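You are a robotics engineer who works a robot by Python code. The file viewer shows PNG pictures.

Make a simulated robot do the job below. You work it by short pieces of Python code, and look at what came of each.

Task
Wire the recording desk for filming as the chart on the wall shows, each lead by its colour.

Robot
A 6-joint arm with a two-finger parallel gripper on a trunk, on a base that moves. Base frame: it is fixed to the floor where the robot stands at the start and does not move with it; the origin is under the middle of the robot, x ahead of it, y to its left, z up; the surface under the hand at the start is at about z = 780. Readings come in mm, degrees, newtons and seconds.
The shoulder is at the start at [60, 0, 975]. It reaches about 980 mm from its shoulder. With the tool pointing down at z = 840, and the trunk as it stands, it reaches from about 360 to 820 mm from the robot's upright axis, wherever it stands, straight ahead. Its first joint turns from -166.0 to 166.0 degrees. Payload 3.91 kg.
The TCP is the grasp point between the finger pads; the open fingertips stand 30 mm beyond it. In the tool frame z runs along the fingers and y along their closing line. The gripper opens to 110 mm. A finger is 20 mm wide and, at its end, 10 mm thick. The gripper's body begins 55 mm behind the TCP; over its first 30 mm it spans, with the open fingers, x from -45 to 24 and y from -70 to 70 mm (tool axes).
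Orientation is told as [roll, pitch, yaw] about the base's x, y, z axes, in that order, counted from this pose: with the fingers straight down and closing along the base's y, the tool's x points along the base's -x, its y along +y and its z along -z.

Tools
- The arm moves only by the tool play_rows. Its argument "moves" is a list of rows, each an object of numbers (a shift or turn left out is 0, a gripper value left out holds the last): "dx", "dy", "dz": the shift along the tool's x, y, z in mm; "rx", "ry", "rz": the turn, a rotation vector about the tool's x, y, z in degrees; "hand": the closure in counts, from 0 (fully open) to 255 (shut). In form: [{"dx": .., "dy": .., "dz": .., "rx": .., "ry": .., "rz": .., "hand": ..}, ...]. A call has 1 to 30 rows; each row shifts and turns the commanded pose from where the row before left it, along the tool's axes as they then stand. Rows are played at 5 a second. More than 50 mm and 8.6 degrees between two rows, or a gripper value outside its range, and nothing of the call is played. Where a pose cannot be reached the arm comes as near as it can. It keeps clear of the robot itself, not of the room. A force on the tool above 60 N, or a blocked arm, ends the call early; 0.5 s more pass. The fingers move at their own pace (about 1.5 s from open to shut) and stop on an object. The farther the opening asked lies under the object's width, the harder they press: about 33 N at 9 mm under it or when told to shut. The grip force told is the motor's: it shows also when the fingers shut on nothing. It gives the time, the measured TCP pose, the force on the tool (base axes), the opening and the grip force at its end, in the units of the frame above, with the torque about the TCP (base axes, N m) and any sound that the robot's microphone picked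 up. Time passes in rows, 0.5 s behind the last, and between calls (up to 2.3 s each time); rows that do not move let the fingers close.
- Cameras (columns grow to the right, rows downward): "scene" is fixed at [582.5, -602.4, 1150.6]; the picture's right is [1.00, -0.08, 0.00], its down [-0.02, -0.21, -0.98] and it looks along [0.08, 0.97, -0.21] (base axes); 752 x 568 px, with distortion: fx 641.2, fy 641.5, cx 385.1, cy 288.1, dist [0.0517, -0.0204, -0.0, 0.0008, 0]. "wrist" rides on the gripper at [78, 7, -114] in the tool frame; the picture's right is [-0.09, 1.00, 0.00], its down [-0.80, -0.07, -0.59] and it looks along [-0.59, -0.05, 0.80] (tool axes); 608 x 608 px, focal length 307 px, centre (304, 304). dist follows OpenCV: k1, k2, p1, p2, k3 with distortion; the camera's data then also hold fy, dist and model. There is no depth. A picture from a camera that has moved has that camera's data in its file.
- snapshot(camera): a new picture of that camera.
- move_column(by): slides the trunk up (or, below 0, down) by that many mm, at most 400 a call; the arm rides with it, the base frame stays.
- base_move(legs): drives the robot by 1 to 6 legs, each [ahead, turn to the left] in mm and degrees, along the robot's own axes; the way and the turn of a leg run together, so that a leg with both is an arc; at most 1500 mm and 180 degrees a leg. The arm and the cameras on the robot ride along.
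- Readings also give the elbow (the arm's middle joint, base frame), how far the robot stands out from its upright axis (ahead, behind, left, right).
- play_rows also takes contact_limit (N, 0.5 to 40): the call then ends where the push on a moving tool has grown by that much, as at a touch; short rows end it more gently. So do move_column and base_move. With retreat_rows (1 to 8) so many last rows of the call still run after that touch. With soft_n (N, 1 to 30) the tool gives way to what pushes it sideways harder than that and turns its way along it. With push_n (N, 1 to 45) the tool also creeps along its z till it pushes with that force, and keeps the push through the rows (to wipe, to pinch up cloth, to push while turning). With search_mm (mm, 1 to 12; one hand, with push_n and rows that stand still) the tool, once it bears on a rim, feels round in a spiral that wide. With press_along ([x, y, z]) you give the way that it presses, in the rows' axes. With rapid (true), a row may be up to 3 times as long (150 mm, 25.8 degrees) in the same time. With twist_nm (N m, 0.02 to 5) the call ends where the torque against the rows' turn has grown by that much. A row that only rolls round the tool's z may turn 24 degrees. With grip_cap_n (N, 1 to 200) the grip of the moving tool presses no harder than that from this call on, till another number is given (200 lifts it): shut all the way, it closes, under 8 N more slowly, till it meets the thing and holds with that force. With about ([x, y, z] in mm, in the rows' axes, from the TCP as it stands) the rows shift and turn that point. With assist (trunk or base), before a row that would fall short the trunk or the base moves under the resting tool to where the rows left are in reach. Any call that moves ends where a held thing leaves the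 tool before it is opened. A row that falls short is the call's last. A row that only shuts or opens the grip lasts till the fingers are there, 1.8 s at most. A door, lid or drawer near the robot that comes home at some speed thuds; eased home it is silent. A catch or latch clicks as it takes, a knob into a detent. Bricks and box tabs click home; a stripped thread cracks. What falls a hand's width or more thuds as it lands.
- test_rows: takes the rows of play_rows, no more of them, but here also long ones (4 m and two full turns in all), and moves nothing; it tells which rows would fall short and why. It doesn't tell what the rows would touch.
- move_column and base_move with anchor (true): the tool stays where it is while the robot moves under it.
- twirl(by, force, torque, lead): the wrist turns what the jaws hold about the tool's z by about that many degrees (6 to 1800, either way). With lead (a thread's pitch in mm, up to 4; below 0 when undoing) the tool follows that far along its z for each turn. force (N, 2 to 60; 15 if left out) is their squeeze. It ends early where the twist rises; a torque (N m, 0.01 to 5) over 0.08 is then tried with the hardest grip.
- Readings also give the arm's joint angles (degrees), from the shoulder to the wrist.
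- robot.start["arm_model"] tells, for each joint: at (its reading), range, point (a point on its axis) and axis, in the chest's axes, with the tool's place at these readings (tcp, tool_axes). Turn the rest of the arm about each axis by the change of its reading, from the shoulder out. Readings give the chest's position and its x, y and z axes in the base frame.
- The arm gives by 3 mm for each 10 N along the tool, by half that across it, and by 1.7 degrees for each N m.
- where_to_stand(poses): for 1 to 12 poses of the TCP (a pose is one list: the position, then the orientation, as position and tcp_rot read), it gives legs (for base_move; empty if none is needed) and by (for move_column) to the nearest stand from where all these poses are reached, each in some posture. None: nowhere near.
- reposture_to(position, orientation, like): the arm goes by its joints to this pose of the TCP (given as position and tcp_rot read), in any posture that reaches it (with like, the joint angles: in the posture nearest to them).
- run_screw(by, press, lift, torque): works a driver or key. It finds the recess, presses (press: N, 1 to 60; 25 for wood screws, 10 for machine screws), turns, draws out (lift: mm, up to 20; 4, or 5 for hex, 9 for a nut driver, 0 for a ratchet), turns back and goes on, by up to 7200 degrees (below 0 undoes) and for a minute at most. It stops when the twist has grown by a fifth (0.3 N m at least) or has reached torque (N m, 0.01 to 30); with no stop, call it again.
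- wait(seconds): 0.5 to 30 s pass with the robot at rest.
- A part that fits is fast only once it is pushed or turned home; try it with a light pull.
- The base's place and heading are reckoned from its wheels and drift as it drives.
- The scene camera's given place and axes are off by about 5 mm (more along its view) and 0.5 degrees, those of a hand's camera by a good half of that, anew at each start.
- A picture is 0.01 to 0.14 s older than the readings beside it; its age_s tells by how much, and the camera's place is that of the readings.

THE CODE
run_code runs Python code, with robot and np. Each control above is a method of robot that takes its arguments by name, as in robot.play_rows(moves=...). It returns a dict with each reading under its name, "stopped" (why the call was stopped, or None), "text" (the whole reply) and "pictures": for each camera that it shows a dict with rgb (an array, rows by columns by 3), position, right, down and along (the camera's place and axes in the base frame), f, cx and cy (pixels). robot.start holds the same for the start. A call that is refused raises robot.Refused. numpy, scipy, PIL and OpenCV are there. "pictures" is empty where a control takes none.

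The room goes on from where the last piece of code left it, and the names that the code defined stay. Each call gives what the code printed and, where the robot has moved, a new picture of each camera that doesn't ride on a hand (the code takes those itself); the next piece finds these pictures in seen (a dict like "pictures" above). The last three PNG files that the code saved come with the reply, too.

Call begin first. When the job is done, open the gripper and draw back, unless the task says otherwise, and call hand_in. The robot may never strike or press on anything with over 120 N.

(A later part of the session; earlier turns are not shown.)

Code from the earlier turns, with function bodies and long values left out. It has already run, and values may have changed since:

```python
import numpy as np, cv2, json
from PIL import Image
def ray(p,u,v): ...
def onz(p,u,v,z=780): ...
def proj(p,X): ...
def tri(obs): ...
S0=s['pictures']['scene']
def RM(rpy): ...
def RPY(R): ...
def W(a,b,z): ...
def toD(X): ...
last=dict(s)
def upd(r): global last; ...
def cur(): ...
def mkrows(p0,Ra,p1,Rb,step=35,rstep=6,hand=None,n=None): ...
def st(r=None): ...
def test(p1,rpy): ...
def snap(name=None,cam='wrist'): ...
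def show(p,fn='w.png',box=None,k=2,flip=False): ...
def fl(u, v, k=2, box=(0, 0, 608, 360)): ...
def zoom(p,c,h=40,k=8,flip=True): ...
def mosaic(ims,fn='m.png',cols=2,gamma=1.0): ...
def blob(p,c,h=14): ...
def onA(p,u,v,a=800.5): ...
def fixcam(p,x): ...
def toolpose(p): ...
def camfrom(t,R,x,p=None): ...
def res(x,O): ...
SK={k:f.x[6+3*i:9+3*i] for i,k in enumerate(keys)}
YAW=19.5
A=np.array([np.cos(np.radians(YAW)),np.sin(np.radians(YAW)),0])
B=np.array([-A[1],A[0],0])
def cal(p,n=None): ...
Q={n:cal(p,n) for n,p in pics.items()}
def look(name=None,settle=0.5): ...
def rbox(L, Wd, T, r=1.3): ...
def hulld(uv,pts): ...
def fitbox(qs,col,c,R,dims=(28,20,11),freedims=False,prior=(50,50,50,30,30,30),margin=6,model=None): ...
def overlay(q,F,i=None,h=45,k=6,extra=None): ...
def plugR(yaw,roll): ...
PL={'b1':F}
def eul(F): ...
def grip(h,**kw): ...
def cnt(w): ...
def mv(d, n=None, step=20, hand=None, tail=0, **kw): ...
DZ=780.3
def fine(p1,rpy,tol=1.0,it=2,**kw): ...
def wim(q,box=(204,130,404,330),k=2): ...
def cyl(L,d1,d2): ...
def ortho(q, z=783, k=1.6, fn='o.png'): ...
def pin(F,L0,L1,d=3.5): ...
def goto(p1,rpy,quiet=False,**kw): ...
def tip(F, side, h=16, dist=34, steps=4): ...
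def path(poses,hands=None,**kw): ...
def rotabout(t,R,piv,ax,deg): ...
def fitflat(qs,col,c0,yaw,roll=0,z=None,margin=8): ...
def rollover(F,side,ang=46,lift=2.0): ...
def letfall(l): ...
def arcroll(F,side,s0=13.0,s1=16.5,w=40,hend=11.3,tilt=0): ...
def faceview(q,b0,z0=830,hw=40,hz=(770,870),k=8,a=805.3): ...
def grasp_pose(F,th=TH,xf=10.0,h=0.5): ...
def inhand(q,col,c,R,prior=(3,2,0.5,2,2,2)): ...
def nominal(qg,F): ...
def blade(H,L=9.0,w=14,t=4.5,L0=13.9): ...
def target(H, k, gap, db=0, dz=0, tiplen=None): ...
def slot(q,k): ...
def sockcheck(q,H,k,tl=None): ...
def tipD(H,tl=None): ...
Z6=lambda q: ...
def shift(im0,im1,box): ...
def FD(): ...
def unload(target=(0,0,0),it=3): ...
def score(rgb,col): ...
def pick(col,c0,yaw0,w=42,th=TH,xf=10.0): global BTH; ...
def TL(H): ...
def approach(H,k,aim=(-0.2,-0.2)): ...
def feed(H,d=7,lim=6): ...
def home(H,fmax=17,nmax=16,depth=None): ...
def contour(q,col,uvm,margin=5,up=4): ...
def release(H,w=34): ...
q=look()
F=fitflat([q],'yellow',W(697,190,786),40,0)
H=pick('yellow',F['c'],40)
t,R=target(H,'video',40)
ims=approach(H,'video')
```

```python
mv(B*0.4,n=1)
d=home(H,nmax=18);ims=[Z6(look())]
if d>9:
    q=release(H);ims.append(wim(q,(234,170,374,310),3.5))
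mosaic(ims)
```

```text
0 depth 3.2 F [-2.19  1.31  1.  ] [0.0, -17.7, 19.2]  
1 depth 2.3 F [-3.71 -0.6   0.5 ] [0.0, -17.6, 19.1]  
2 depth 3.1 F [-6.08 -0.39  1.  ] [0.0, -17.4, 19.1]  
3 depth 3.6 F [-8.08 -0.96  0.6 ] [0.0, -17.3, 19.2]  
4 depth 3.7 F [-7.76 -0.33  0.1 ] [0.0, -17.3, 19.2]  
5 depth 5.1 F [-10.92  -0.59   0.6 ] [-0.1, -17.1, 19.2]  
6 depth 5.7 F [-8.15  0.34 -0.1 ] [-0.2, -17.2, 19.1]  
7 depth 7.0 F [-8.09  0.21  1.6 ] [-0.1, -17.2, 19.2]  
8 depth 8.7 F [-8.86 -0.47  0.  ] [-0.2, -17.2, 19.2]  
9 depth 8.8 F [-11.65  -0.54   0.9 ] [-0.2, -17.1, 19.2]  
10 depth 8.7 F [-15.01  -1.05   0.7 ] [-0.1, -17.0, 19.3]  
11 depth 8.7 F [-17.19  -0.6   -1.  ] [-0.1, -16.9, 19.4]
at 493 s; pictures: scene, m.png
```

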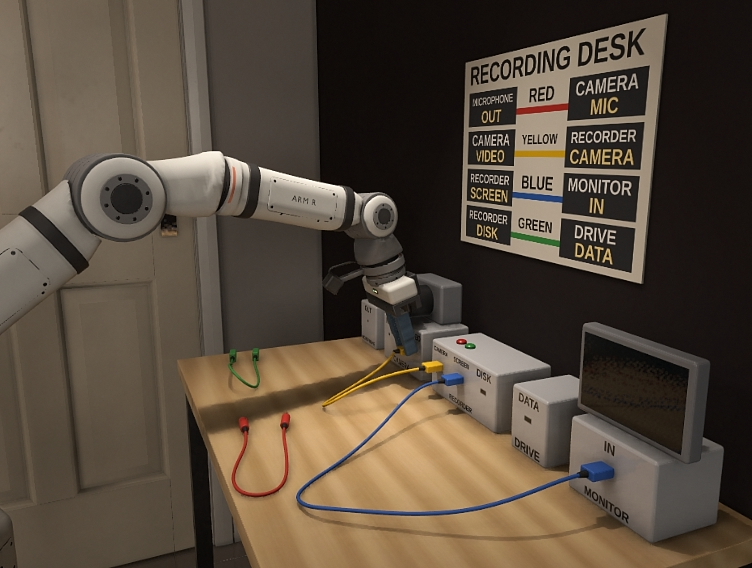

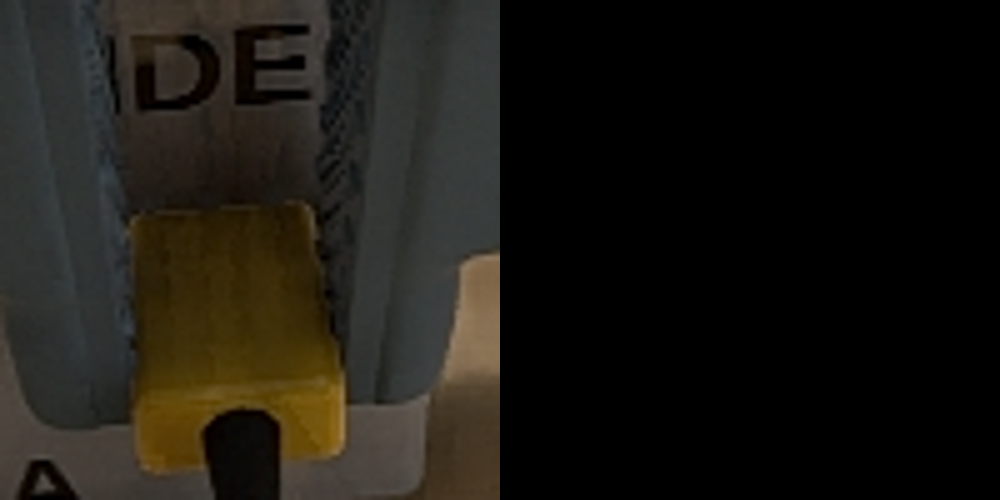

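```python
q=release(H);ims=[wim(q,(234,170,374,310),3.5)]
mv(W(-40,0,15));grip(0)
goto(W(725,120,905),[0,-20,YAW-60],quiet=True,step=15);q=look('iny')
mosaic([wim(q,(54,60,554,340),2.6)],'w.png',cols=1)
ims+=[zoom(q,proj(q,SK[k]-A*12)[0],35,7) for k in('video','rcam','rscr')]
mosaic(ims,cols=2,gamma=0.8)
```

```text
F [-0.86 -0.33  0.6 ]
depth 8.5 pull [ 2.33 -0.61  0.2 ] 8.9
re-press [-13.53  -1.36  -0.3 ] 8.6
F [-0.69  0.46 -1.4 ]
t 508.8 D [772.72 145.29 884.7 ] rot [0.0, -17.9, 19.3] F(D) [-0.4   0.36 -0.1 ] T [0.0, 0.0, -0.01] w 33.5 g 0.0 stop None
at 515 s; pictures: scene, w.png, m.png
```

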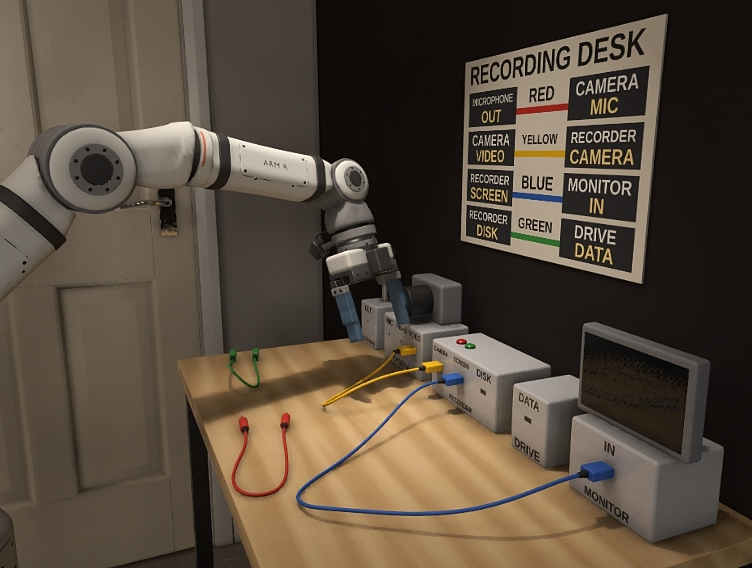

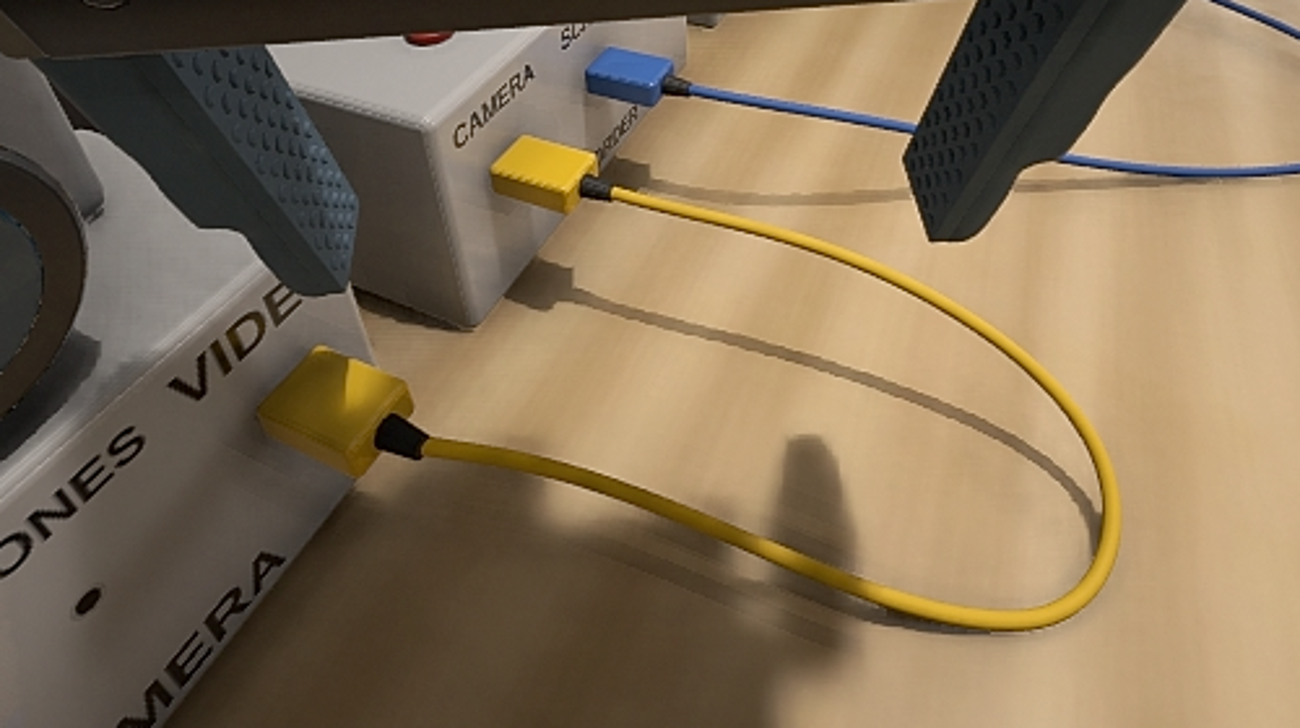

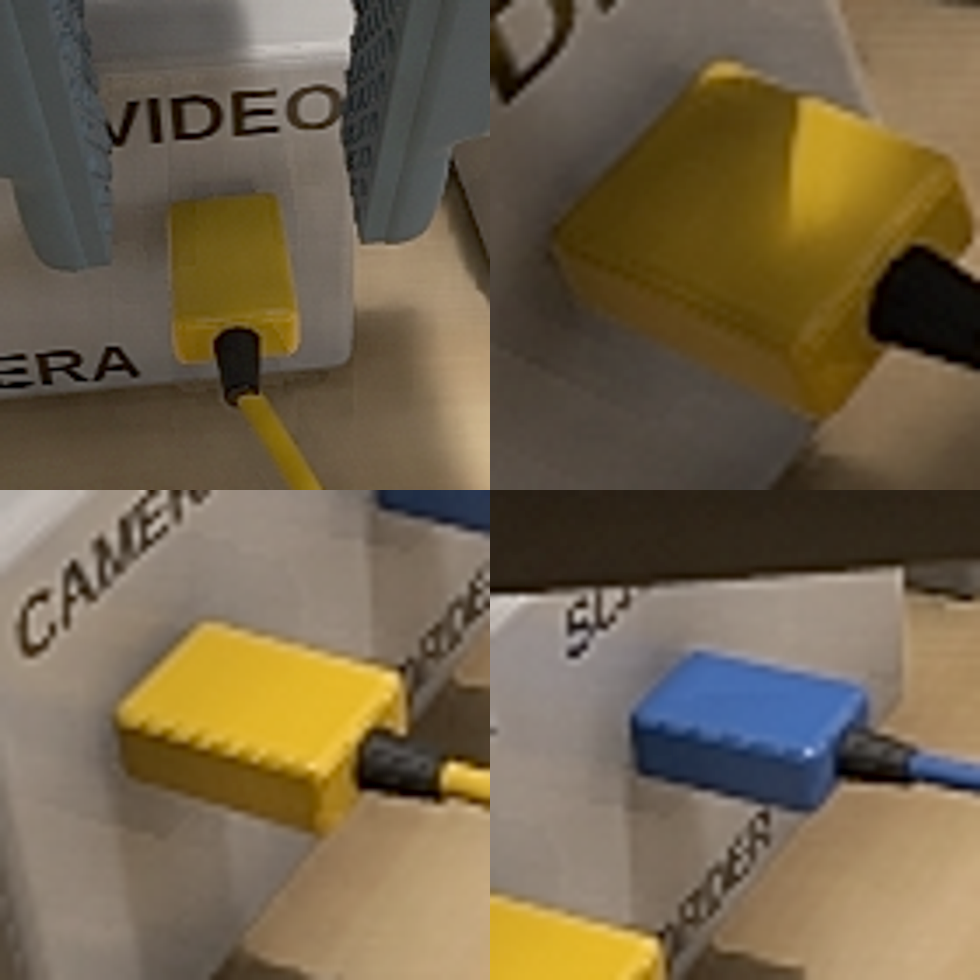

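```python
goto(W(600,200,920),[0,0,0],quiet=True);ortho(snap(cam='scene'))
goto(W(560,215,870),[0,0,6],quiet=True,hand=cnt(70));q1=look('ga1')
goto(W(560,260,870),[0,0,90],quiet=True);q2=look('ga2')
mosaic([wim(q1,(0,0,608,340),1.5),wim(q2,(0,0,608,340),1.5)],cols=1)
```

```text
at 522 s; pictures: scene, o.png, m.png
```

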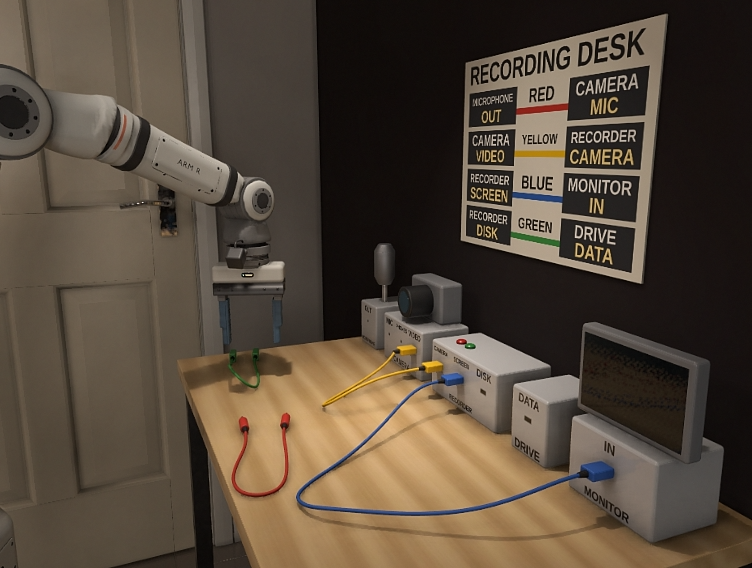

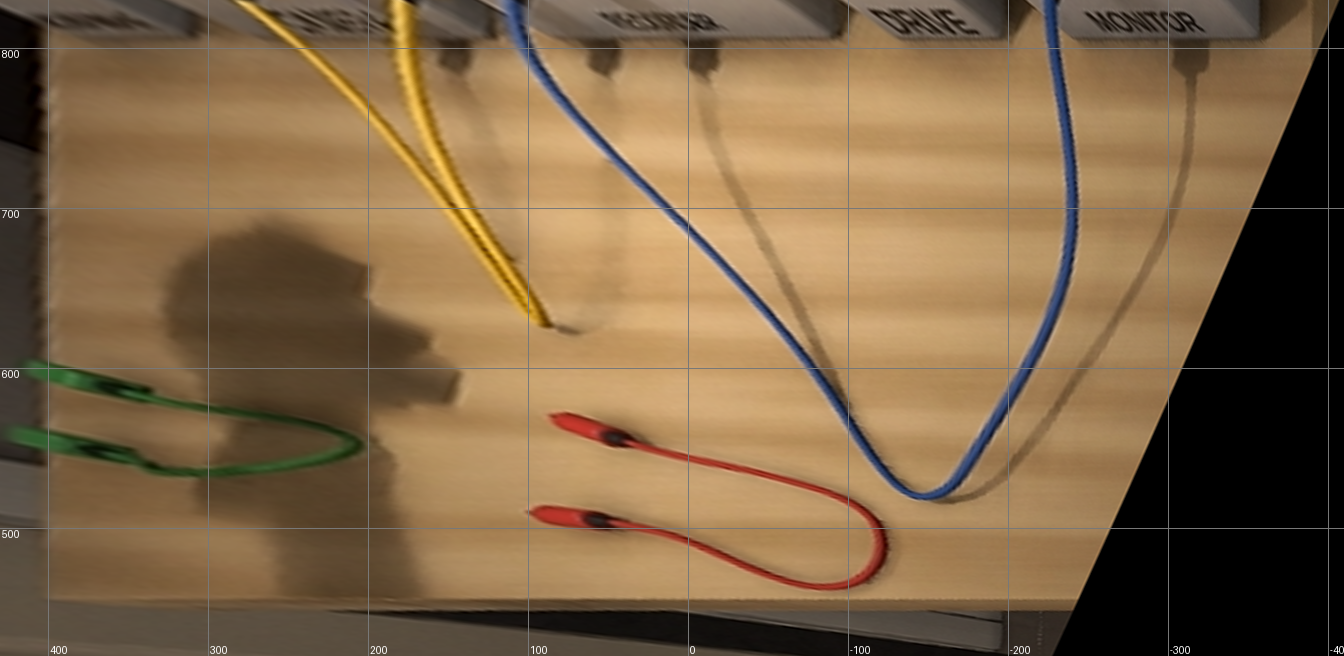

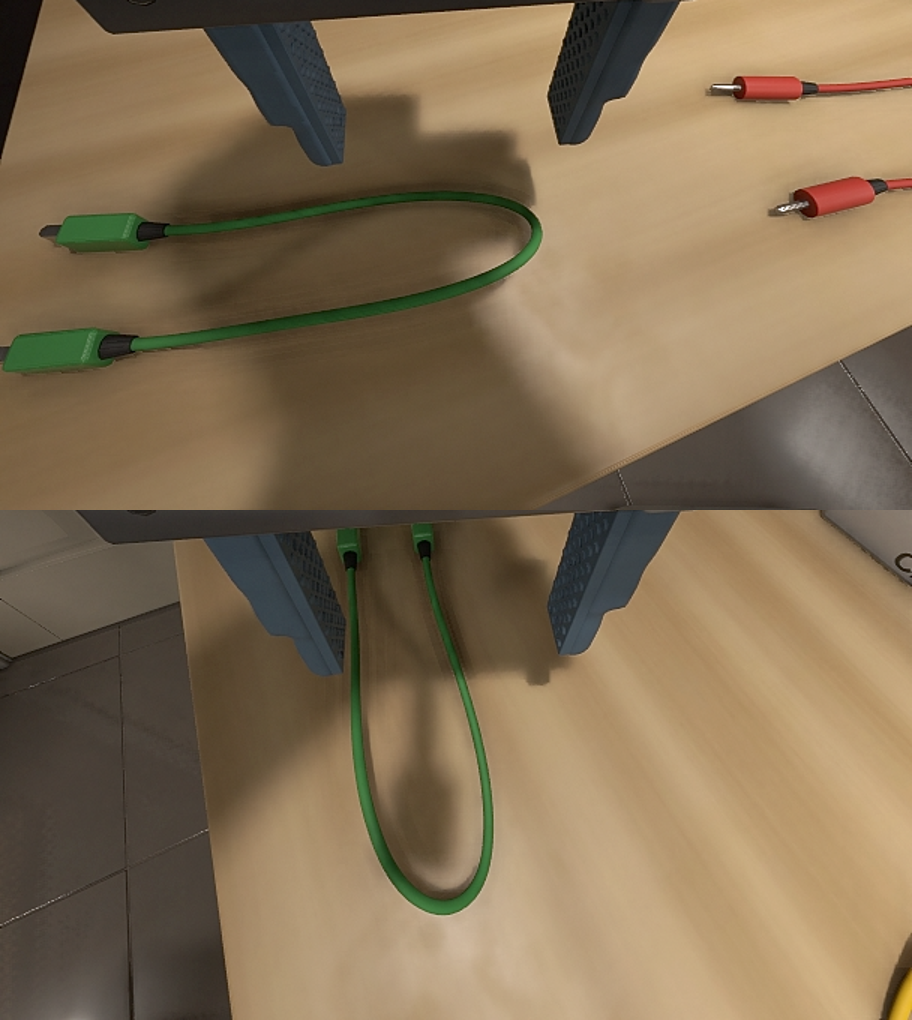

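```python
bx=(0,0,608,340)
X,e=tri([(q1,*fl(537,232,1.5,bx)),(q2,*fl(443,907-510,1.5,bx))]);print(toD(X),e)
goto([X[0],X[1],860],[0,0,6],quiet=True,hand=cnt(26))
fine([X[0],X[1]+1,DZ+31.2],[0,0,6]);ims=[wim(look())]
grip(255);st();ims.append(wim(look()))
if last['width']>1.5:
    goto(np.array(last['position'])+W(10,60,100),[0,0,6],step=12)
    goto(np.array(last['position'])+W(5,40,130),[0,0,6],step=12)
    ims.append(wim(look(),(104,0,504,330),1.2))
mosaic(ims,cols=3)
```

```text
[527.61 193.47 804.05] [1.0692338640696901, 1.4813306172556806]
t 527.7 D [527.96 193.46 812.1 ] rot [0.1, 0.2, 5.7] F(D) [-0.52 -0.56  0.1 ] T [-0.04, 0.02, 0.0] w 26.3 g 0.1 stop None 
t 529.2 D [528.12 193.61 811.9 ] rot [0.1, 0.2, 5.7] F(D) [-0.27  0.73  0.2 ] T [-0.03, -0.02, -0.01] w 3.0 g 33.1 stop None 
t 532.2 D [536.65 252.76 911.4 ] rot [0.0, 0.3, 6.1] F(D) [-0.75  0.58 -0.3 ] T [-0.02, 0.01, 0.02] w 2.9 g 32.7 stop None 
t 535.1 D [ 539.51  292.27 1040.6 ] rot [0.0, -0.3, 6.2] F(D) [-0.57 -0.12  0.9 ] T [-0.01, -0.02, 0.04] w 2.9 g 33.2 stop None
at 536 s; pictures: scene, m.png
```

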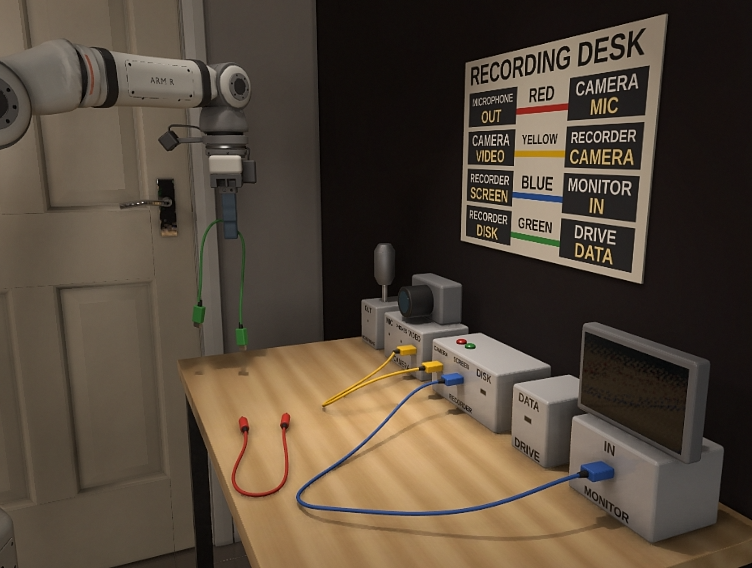

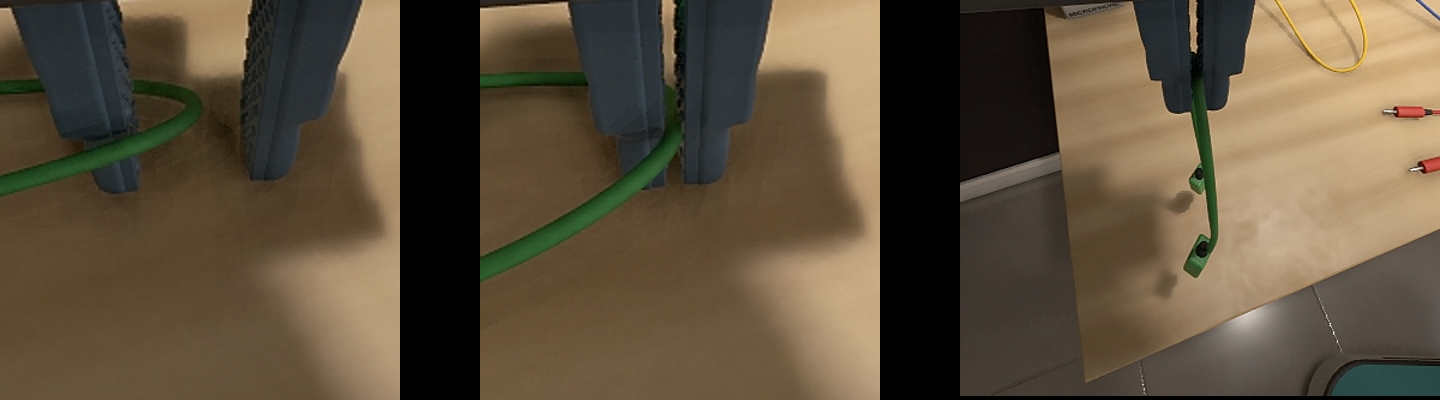

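```python
goto(W(570,200,1070),[0,0,-5],step=15)
goto(W(640,-160,1070),[0,0,-70.5],step=18,rstep=4)
goto(W(755,-160,1030),[0,0,-70.5],step=10)
upd(robot.wait(seconds=2));ims=[]
sc=lambda box=(380,200,720,560),k=1.4:Image.fromarray(snap(cam='scene')['rgb']).crop(box).resize((int((box[2]-box[0])*k),int((box[3]-box[1])*k)),Image.BICUBIC)
ims.append(sc())
goto(W(750,-160,992),[0,0,-70.5],step=6);ims.append(sc())
goto(W(722,-160,965),[0,0,-70.5],step=6);ims.append(sc())
mosaic(ims,cols=3)
```

```text
t 540.3 D [ 572.67  201.39 1070.9 ] rot [-0.2, -0.2, -5.0] F(D) [ 0.5  -0.07 -0.2 ] T [-0.03, 0.01, 0.02] w 2.9 g 33.1 stop None 
t 544.9 D [ 638.1  -161.78 1069.1 ] rot [-0.4, -0.1, -70.7] F(D) [ 0.4  -0.36  0.3 ] T [-0.01, -0.01, 0.0] w 2.9 g 32.8 stop None 
t 547.0 D [ 707.24 -158.26 1046.2 ] rot [0.4, 0.0, -70.7] F(D) [ 0.25 -0.19 -0.6 ] T [-0.03, 0.01, 0.03] w 2.9 g 32.8 stop None 
t 550.4 D [ 717.02 -157.9  1030.8 ] rot [0.4, 0.0, -70.7] F(D) [-0.26 -0.44  0.2 ] T [0.02, 0.03, 0.02] w 2.9 g 33.5 stop None 
t 553.4 D [ 720.9  -159.81  965.3 ] rot [0.3, 0.1, -70.2] F(D) [-0.25  0.19  0.  ] T [-0.01, 0.0, -0.03] w 2.9 g 33.3 stop None
at 554 s; pictures: scene, m.png
```

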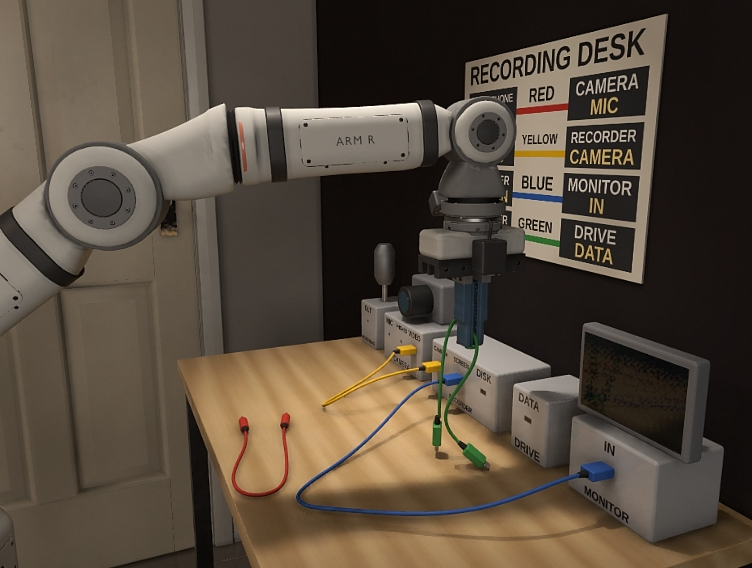

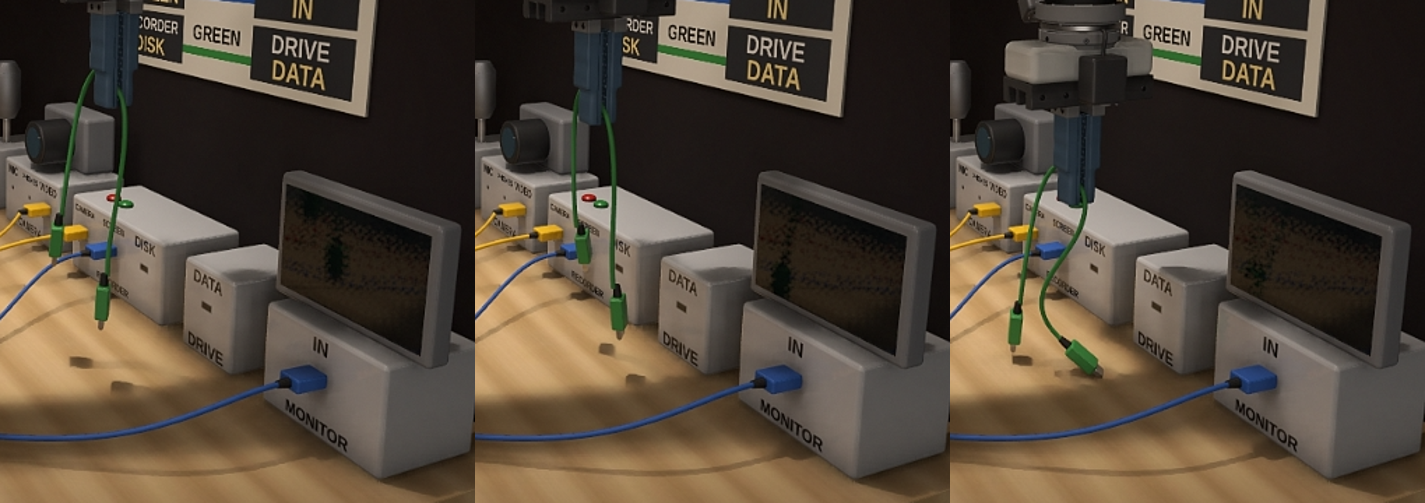

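```python
ims=[]
for X in [(722,-158,950),(695,-158,925),(660,-158,890),(615,-158,855),(575,-158,828)]:
    goto(W(*X),[0,0,-70.5],step=6);ims.append(sc((280,250,620,560),1.4))
mosaic(ims,cols=3)
```

```text
t 557.1 D [ 722.35 -158.41  950.3 ] rot [-0.6, -0.2, -70.6] F(D) [ 0.54  0.02 -0.1 ] T [-0.03, -0.01, -0.02] w 2.9 g 33.1 stop None 
t 559.0 D [ 694.53 -159.38  923.9 ] rot [0.2, 0.0, -70.8] F(D) [ 0.59 -0.42 -0.4 ] T [0.0, -0.02, 0.01] w 2.9 g 32.6 stop None 
t 561.1 D [ 661.57 -156.62  889.  ] rot [0.3, 0.1, -70.2] F(D) [-0.15  0.48 -0.4 ] T [0.01, -0.02, -0.02] w 2.9 g 33.1 stop None 
t 563.7 D [ 614.55 -159.38  855.9 ] rot [-0.3, 0.2, -70.7] F(D) [-0.26 -0.12 -0.1 ] T [-0.02, -0.01, -0.03] w 2.9 g 33.3 stop None 
t 565.9 D [ 575.39 -156.12  828.5 ] rot [0.2, 0.0, -70.2] F(D) [ 1.39 -0.28 -0.5 ] T [0.0, -0.02, 0.0] w 2.9 g 32.8 stop None
at 566 s; pictures: scene, m.png
```

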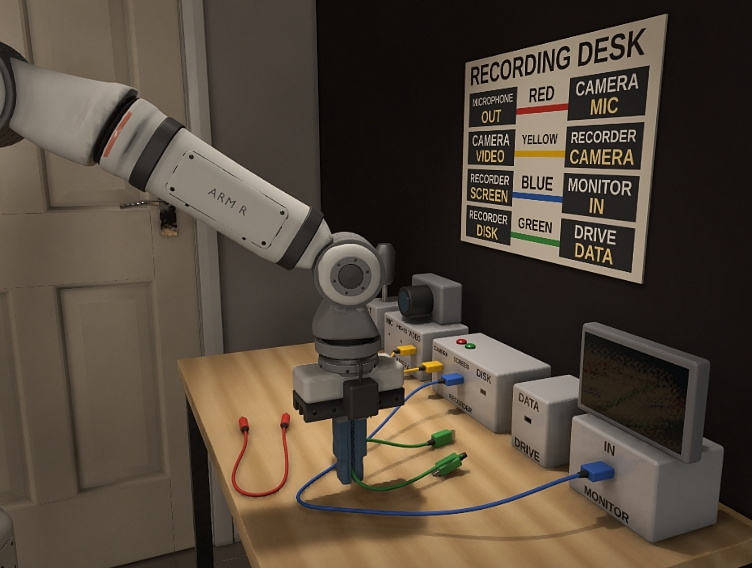

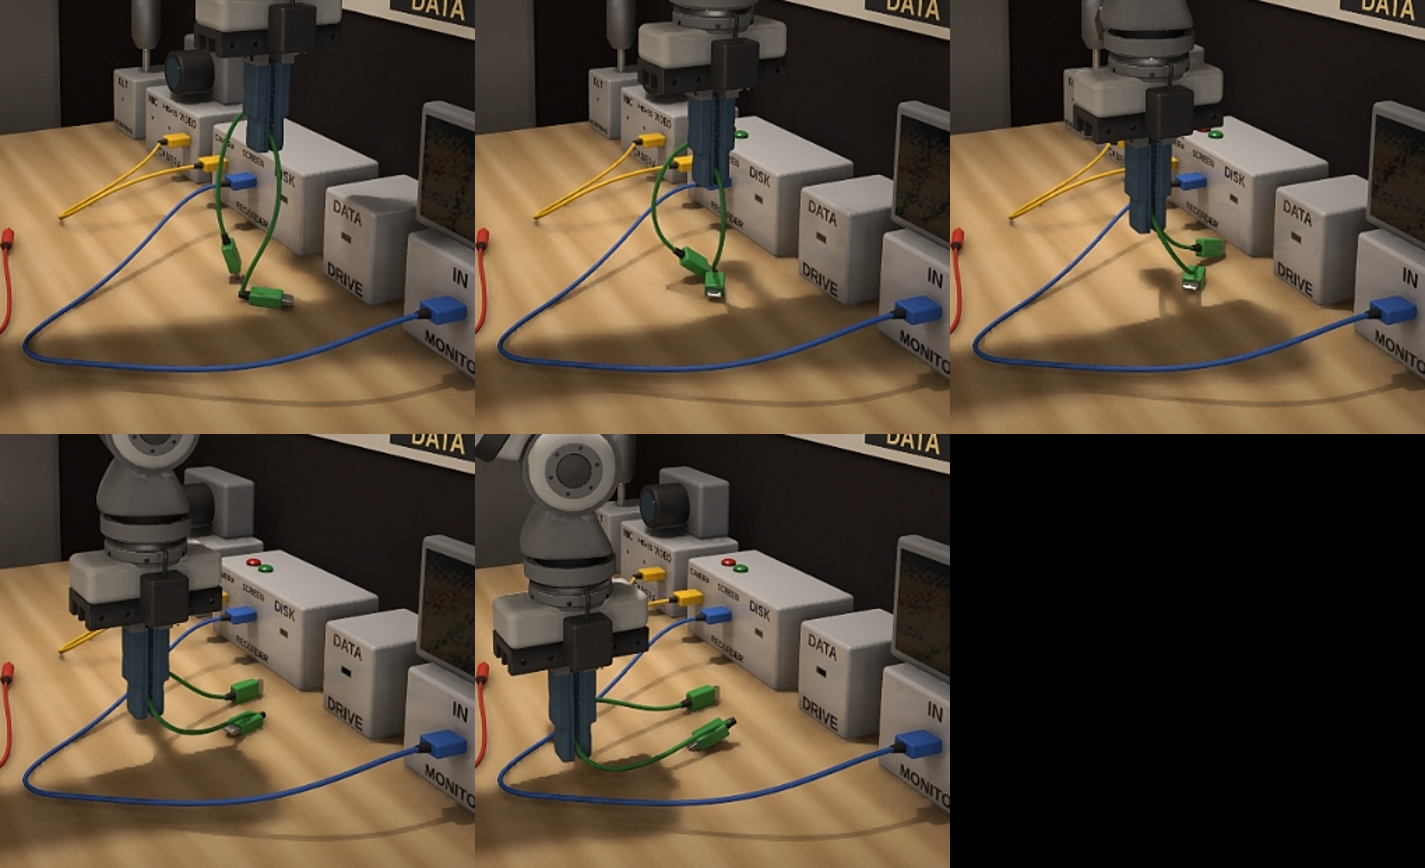

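```python
goto(W(620,-158,900),[0,0,-70.5],step=10)
goto(W(680,-158,1000),[0,0,-70.5],step=10)
goto(W(690,-158,1025),[0,0,-70.5],step=10)
upd(robot.move_column(by=170,anchor=True));st()
print(test(W(778,-158,1012),[0,0,-70.5]));print(last['joint angles'],last['trunk travel left (down, up)'])
mosaic([sc()],cols=1)
```

```text
t 568.1 D [ 619.6  -157.99  899.4 ] rot [0.2, 0.0, -70.7] F(D) [ 0.44  0.06 -0.2 ] T [-0.02, 0.0, -0.02] w 2.9 g 32.5 stop None 
t 570.8 D [ 679.42 -159.23  999.4 ] rot [-0.1, -0.2, -70.6] F(D) [-0.62  0.64 -0.6 ] T [-0.05, -0.02, 0.0] w 2.8 g 32.9 stop None 
t 572.0 D [ 691.54 -157.37 1024.8 ] rot [-0.1, -0.2, -70.6] F(D) [-0.27 -0.75  0.  ] T [0.01, 0.01, 0.01] w 2.8 g 32.8 stop None 
t 575.2 D [ 690.27 -157.34 1022.6 ] rot [-0.1, -0.2, -70.6] F(D) [0.7  0.18 0.2 ] T [-0.01, -0.01, 0.01] w 2.9 g 32.4 stop None 
every row is in reach
[-7.4, 39.9, 0.0, 68.2, -0.2, 71.9, 77.9] [-450.0, 160.0]
at 576 s; pictures: scene, m.png
```

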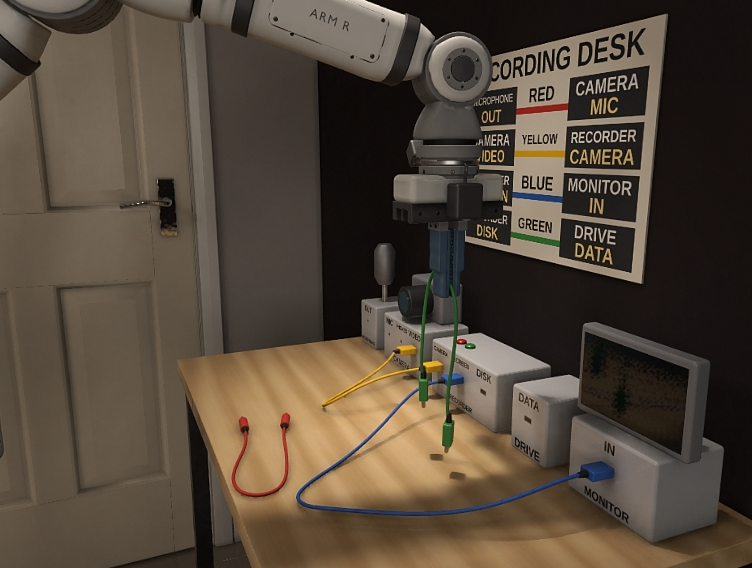

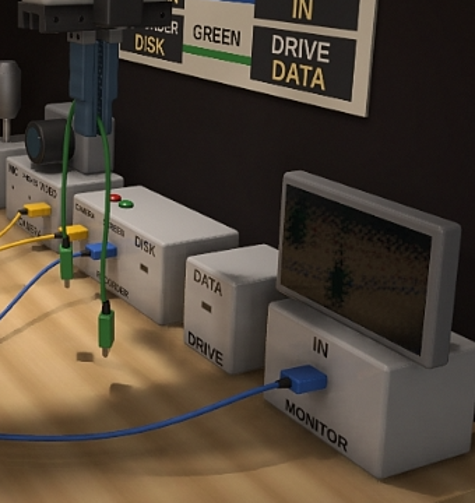

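```python
def onB(p,u,v,b):
    o,d=ray(p,u,v);return o+d*(b-o@B)/(d@B)
print(toD(onB(S0,446,452,-185)),toD(onB(S0,424,407,-130)))
goto(W(776,-155,1015),[0,0,-70.5],step=6);upd(robot.wait(seconds=2))
goto(W(774,-155,992),[0,0,-70.5],step=5);ims=[sc((280,250,620,560))]
for X in [(750,-155,982),(715,-155,963),(680,-155,935),(640,-155,895),(605,-155,853)]:
    goto(W(*X),[0,0,-70.5],step=6);ims.append(sc((280,250,620,560),1.4))
mosaic(ims,cols=3)
```

```text
[ 679.52 -185.    822.57] [ 680.17 -130.    854.64]
t 581.6 D [ 775.6  -153.93 1017.6 ] rot [-0.1, 0.1, -70.3] F(D) [-0.04  1.08  0.8 ] T [-0.03, 0.0, 0.01] w 2.9 g 32.9 stop None 
t 585.3 D [ 775.15 -154.62  990.8 ] rot [-0.2, 0.1, -70.3] F(D) [-0.44  0.26 -0.3 ] T [-0.02, 0.01, -0.02] w 2.9 g 33.4 stop None 
t 586.8 D [ 749.39 -155.47  983.2 ] rot [0.4, -0.2, -70.6] F(D) [-0.36 -0.4  -1.2 ] T [-0.03, -0.01, -0.02] w 2.9 g 33.2 stop None 
t 588.8 D [ 715.64 -155.5   961.9 ] rot [-0.2, 0.0, -70.6] F(D) [-0.26 -0.12  0.8 ] T [0.02, -0.02, 0.04] w 2.9 g 32.8 stop None 
t 591.1 D [ 680.85 -156.98  936.1 ] rot [-0.2, 0.0, -70.6] F(D) [ 0.16 -0.16 -1.1 ] T [-0.01, 0.03, 0.0] w 2.9 g 33.2 stop None 
t 593.5 D [ 639.47 -152.51  893.4 ] rot [0.1, 0.3, -70.3] F(D) [-0.09  0.03 -0.4 ] T [0.04, -0.03, 0.0] w 2.9 g 33.2 stop None 
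t 595.7 D [ 603.8  -155.58  853.6 ] rot [0.1, 0.3, -70.3] F(D) [ 0.18 -0.38 -0.1 ] T [0.0, 0.03, -0.01] w 2.9 g 32.8 stop None
at 596 s; pictures: scene, m.png
```

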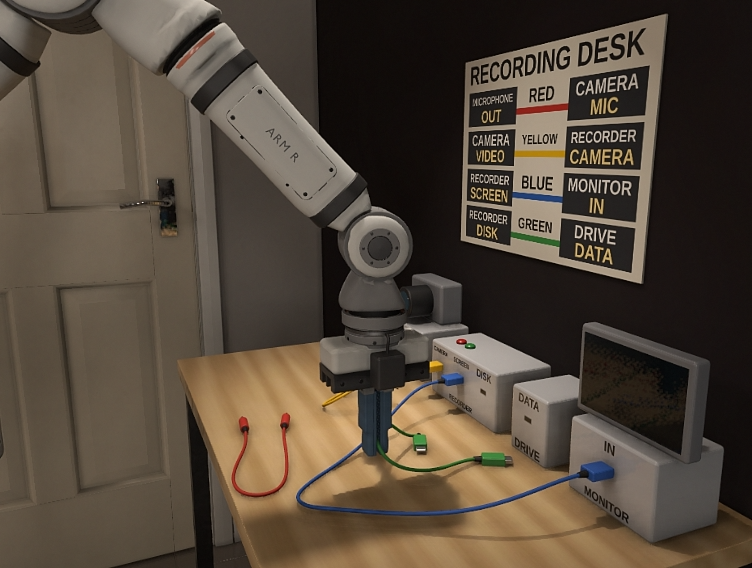

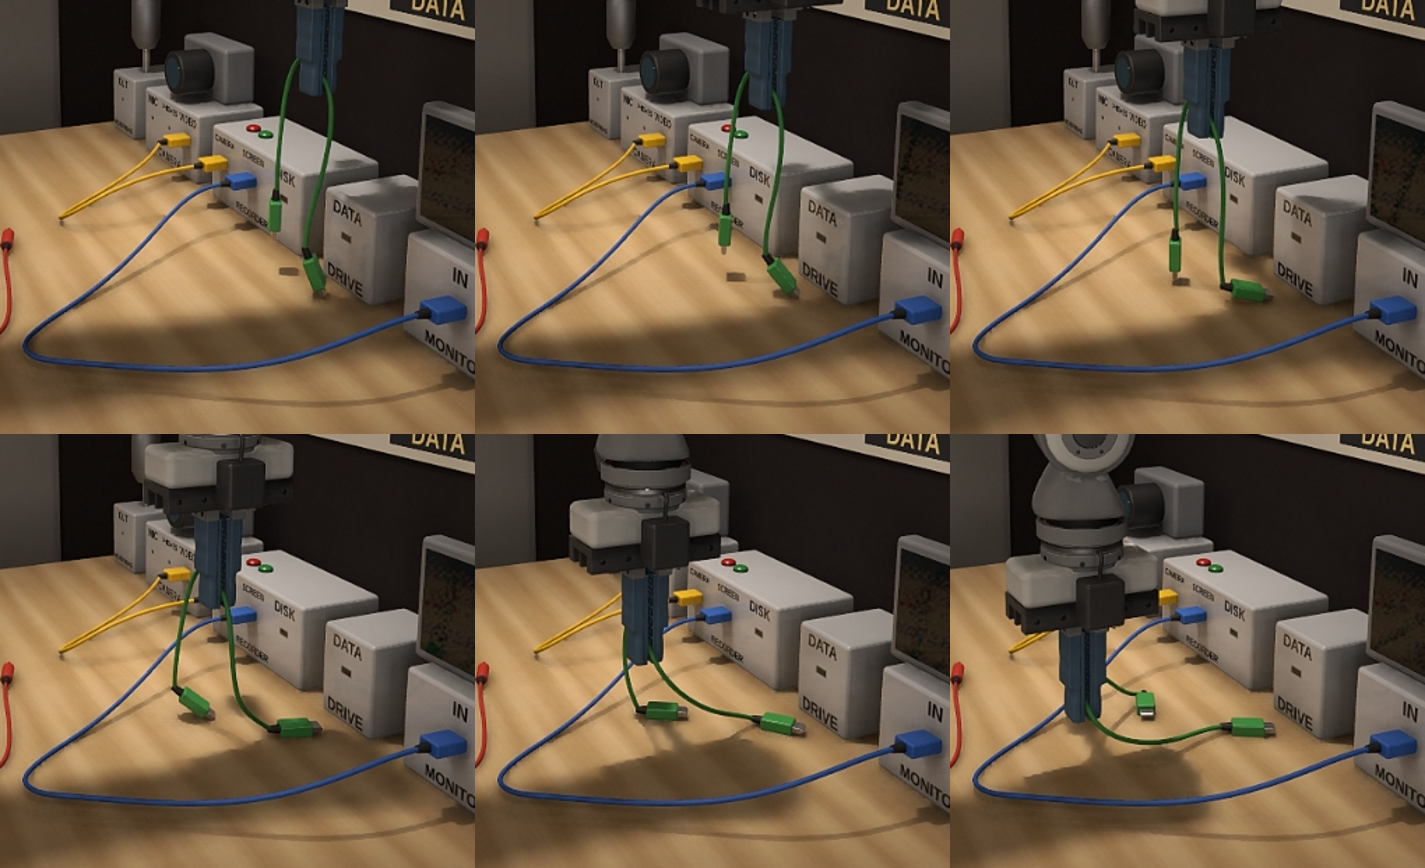

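```python
goto(W(558,-152,828),[0,0,-70.5],step=6)
goto(W(556,-152,814),[0,0,-70.5],step=6)
grip(cnt(20));mv([0,0,70],step=12)
upd(robot.move_column(by=-140,anchor=True))
goto(W(660,-140,900),[0,-10,-20],quiet=True,hand=0)
goto(W(715,-140,885),[0,-10,YAW],quiet=True);q=look('g3')
mosaic([wim(q,(0,0,608,340),2)],cols=1);ortho(q,786)
```

```text
t 598.0 D [ 559.58 -152.54  828.2 ] rot [0.4, -0.5, -70.2] F(D) [-0.26 -0.12  0.4 ] T [0.03, -0.02, 0.02] w 2.9 g 33.0 stop None 
t 599.1 D [ 556.81 -150.18  813.4 ] rot [-0.1, 0.2, -70.8] F(D) [-0.4  -1.13  0.9 ] T [0.01, -0.02, 0.02] w 2.9 g 32.5 stop None
at 608 s; pictures: scene, m.png, o.png
```

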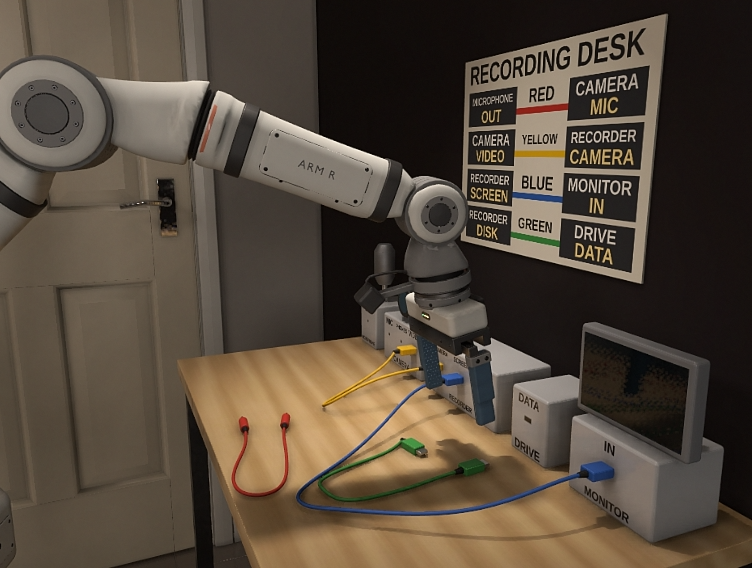

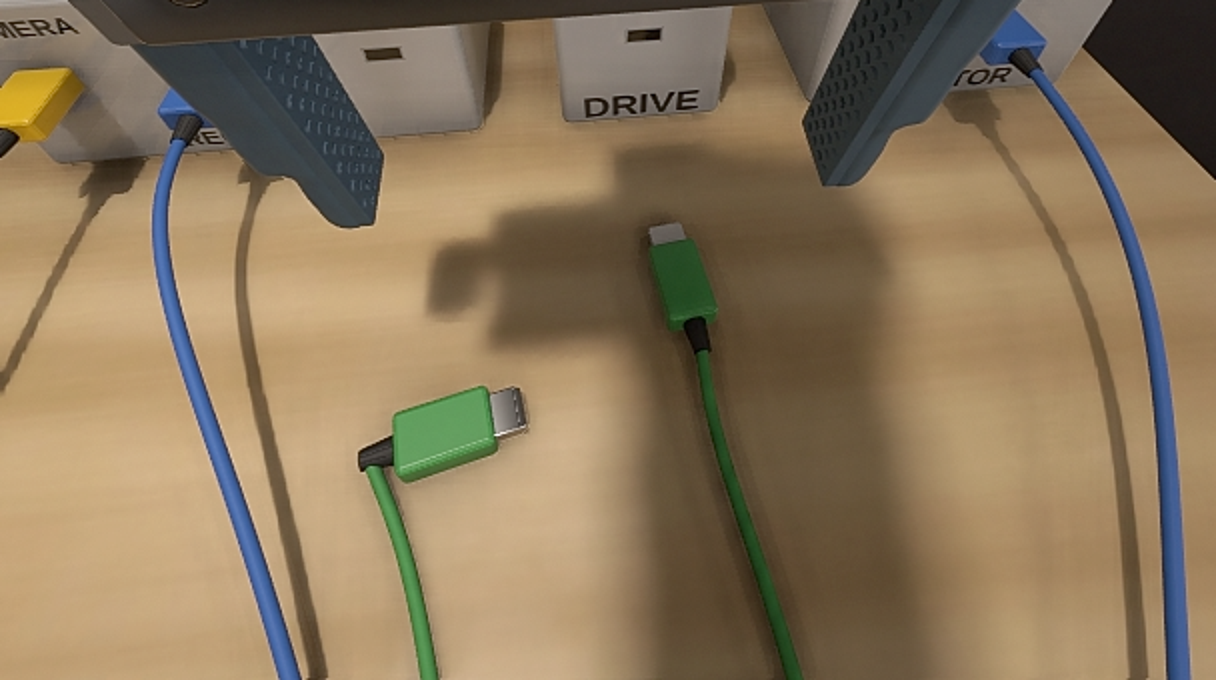

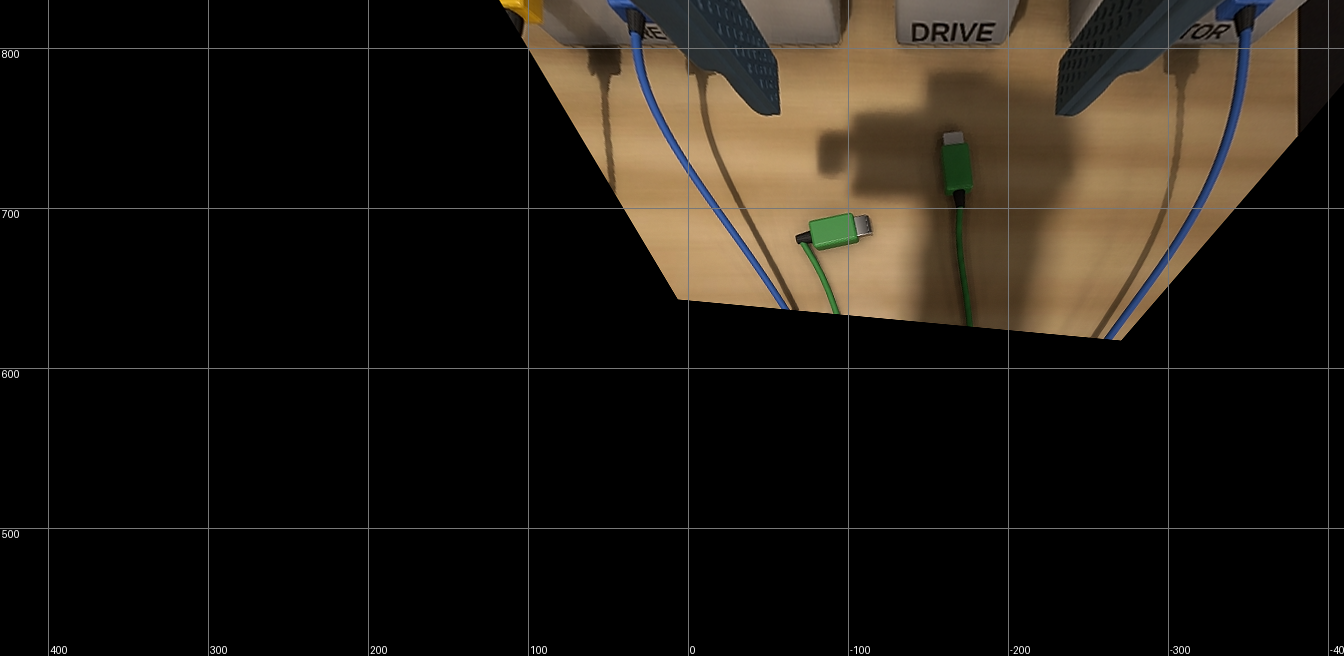

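```python
goto(W(690,-125,885),[0,-10,80],quiet=True,step=20)
goto(W(690,-120,862),[0,-28,112],quiet=True,step=15);q2=look('g4')
goto(W(690,-125,885),[0,-10,80],quiet=True,step=20)
goto(W(720,-160,850),[0,-15,YAW],quiet=True,step=15,hand=cnt(70));q3=look('g5')
ims=[]
for n,c0,y in (('gL',W(686,-91,785),-62),('gR',W(727,-168,785),23)):
    F=fitbox([Q['g3'],q2,q3],'green',c0,plugR(y,0),(30,17,9),freedims=True);PL[n]=F;print(n,toD(F['c']),eul(F),F['dims'],F['err'])
    ims+=[overlay(qq,F,i,50,5) for i,qq in enumerate([Q['g3'],q2,q3])]
mosaic(ims,cols=3)
mosaic([zoom(Q[n],proj(Q[n],SK[k])[0],22,10) for n,k in (('c7','rdisk'),('c5','rdisk'),('c9','data'),('drv1','data'),('c10','data'),('c8','data'))],'w.png',cols=3,gamma=0.55)
```

```text
gL [683.79 -92.29 793.58] [-59.14  -1.04  -0.21] [26.7  16.01 10.15] 0.5535104834906406
gR [ 723.68 -167.12  786.91] [25.93  0.03 -0.46] [27.61 16.57 11.22] 0.3456356523116426
at 618 s; pictures: scene, m.png, w.png
```

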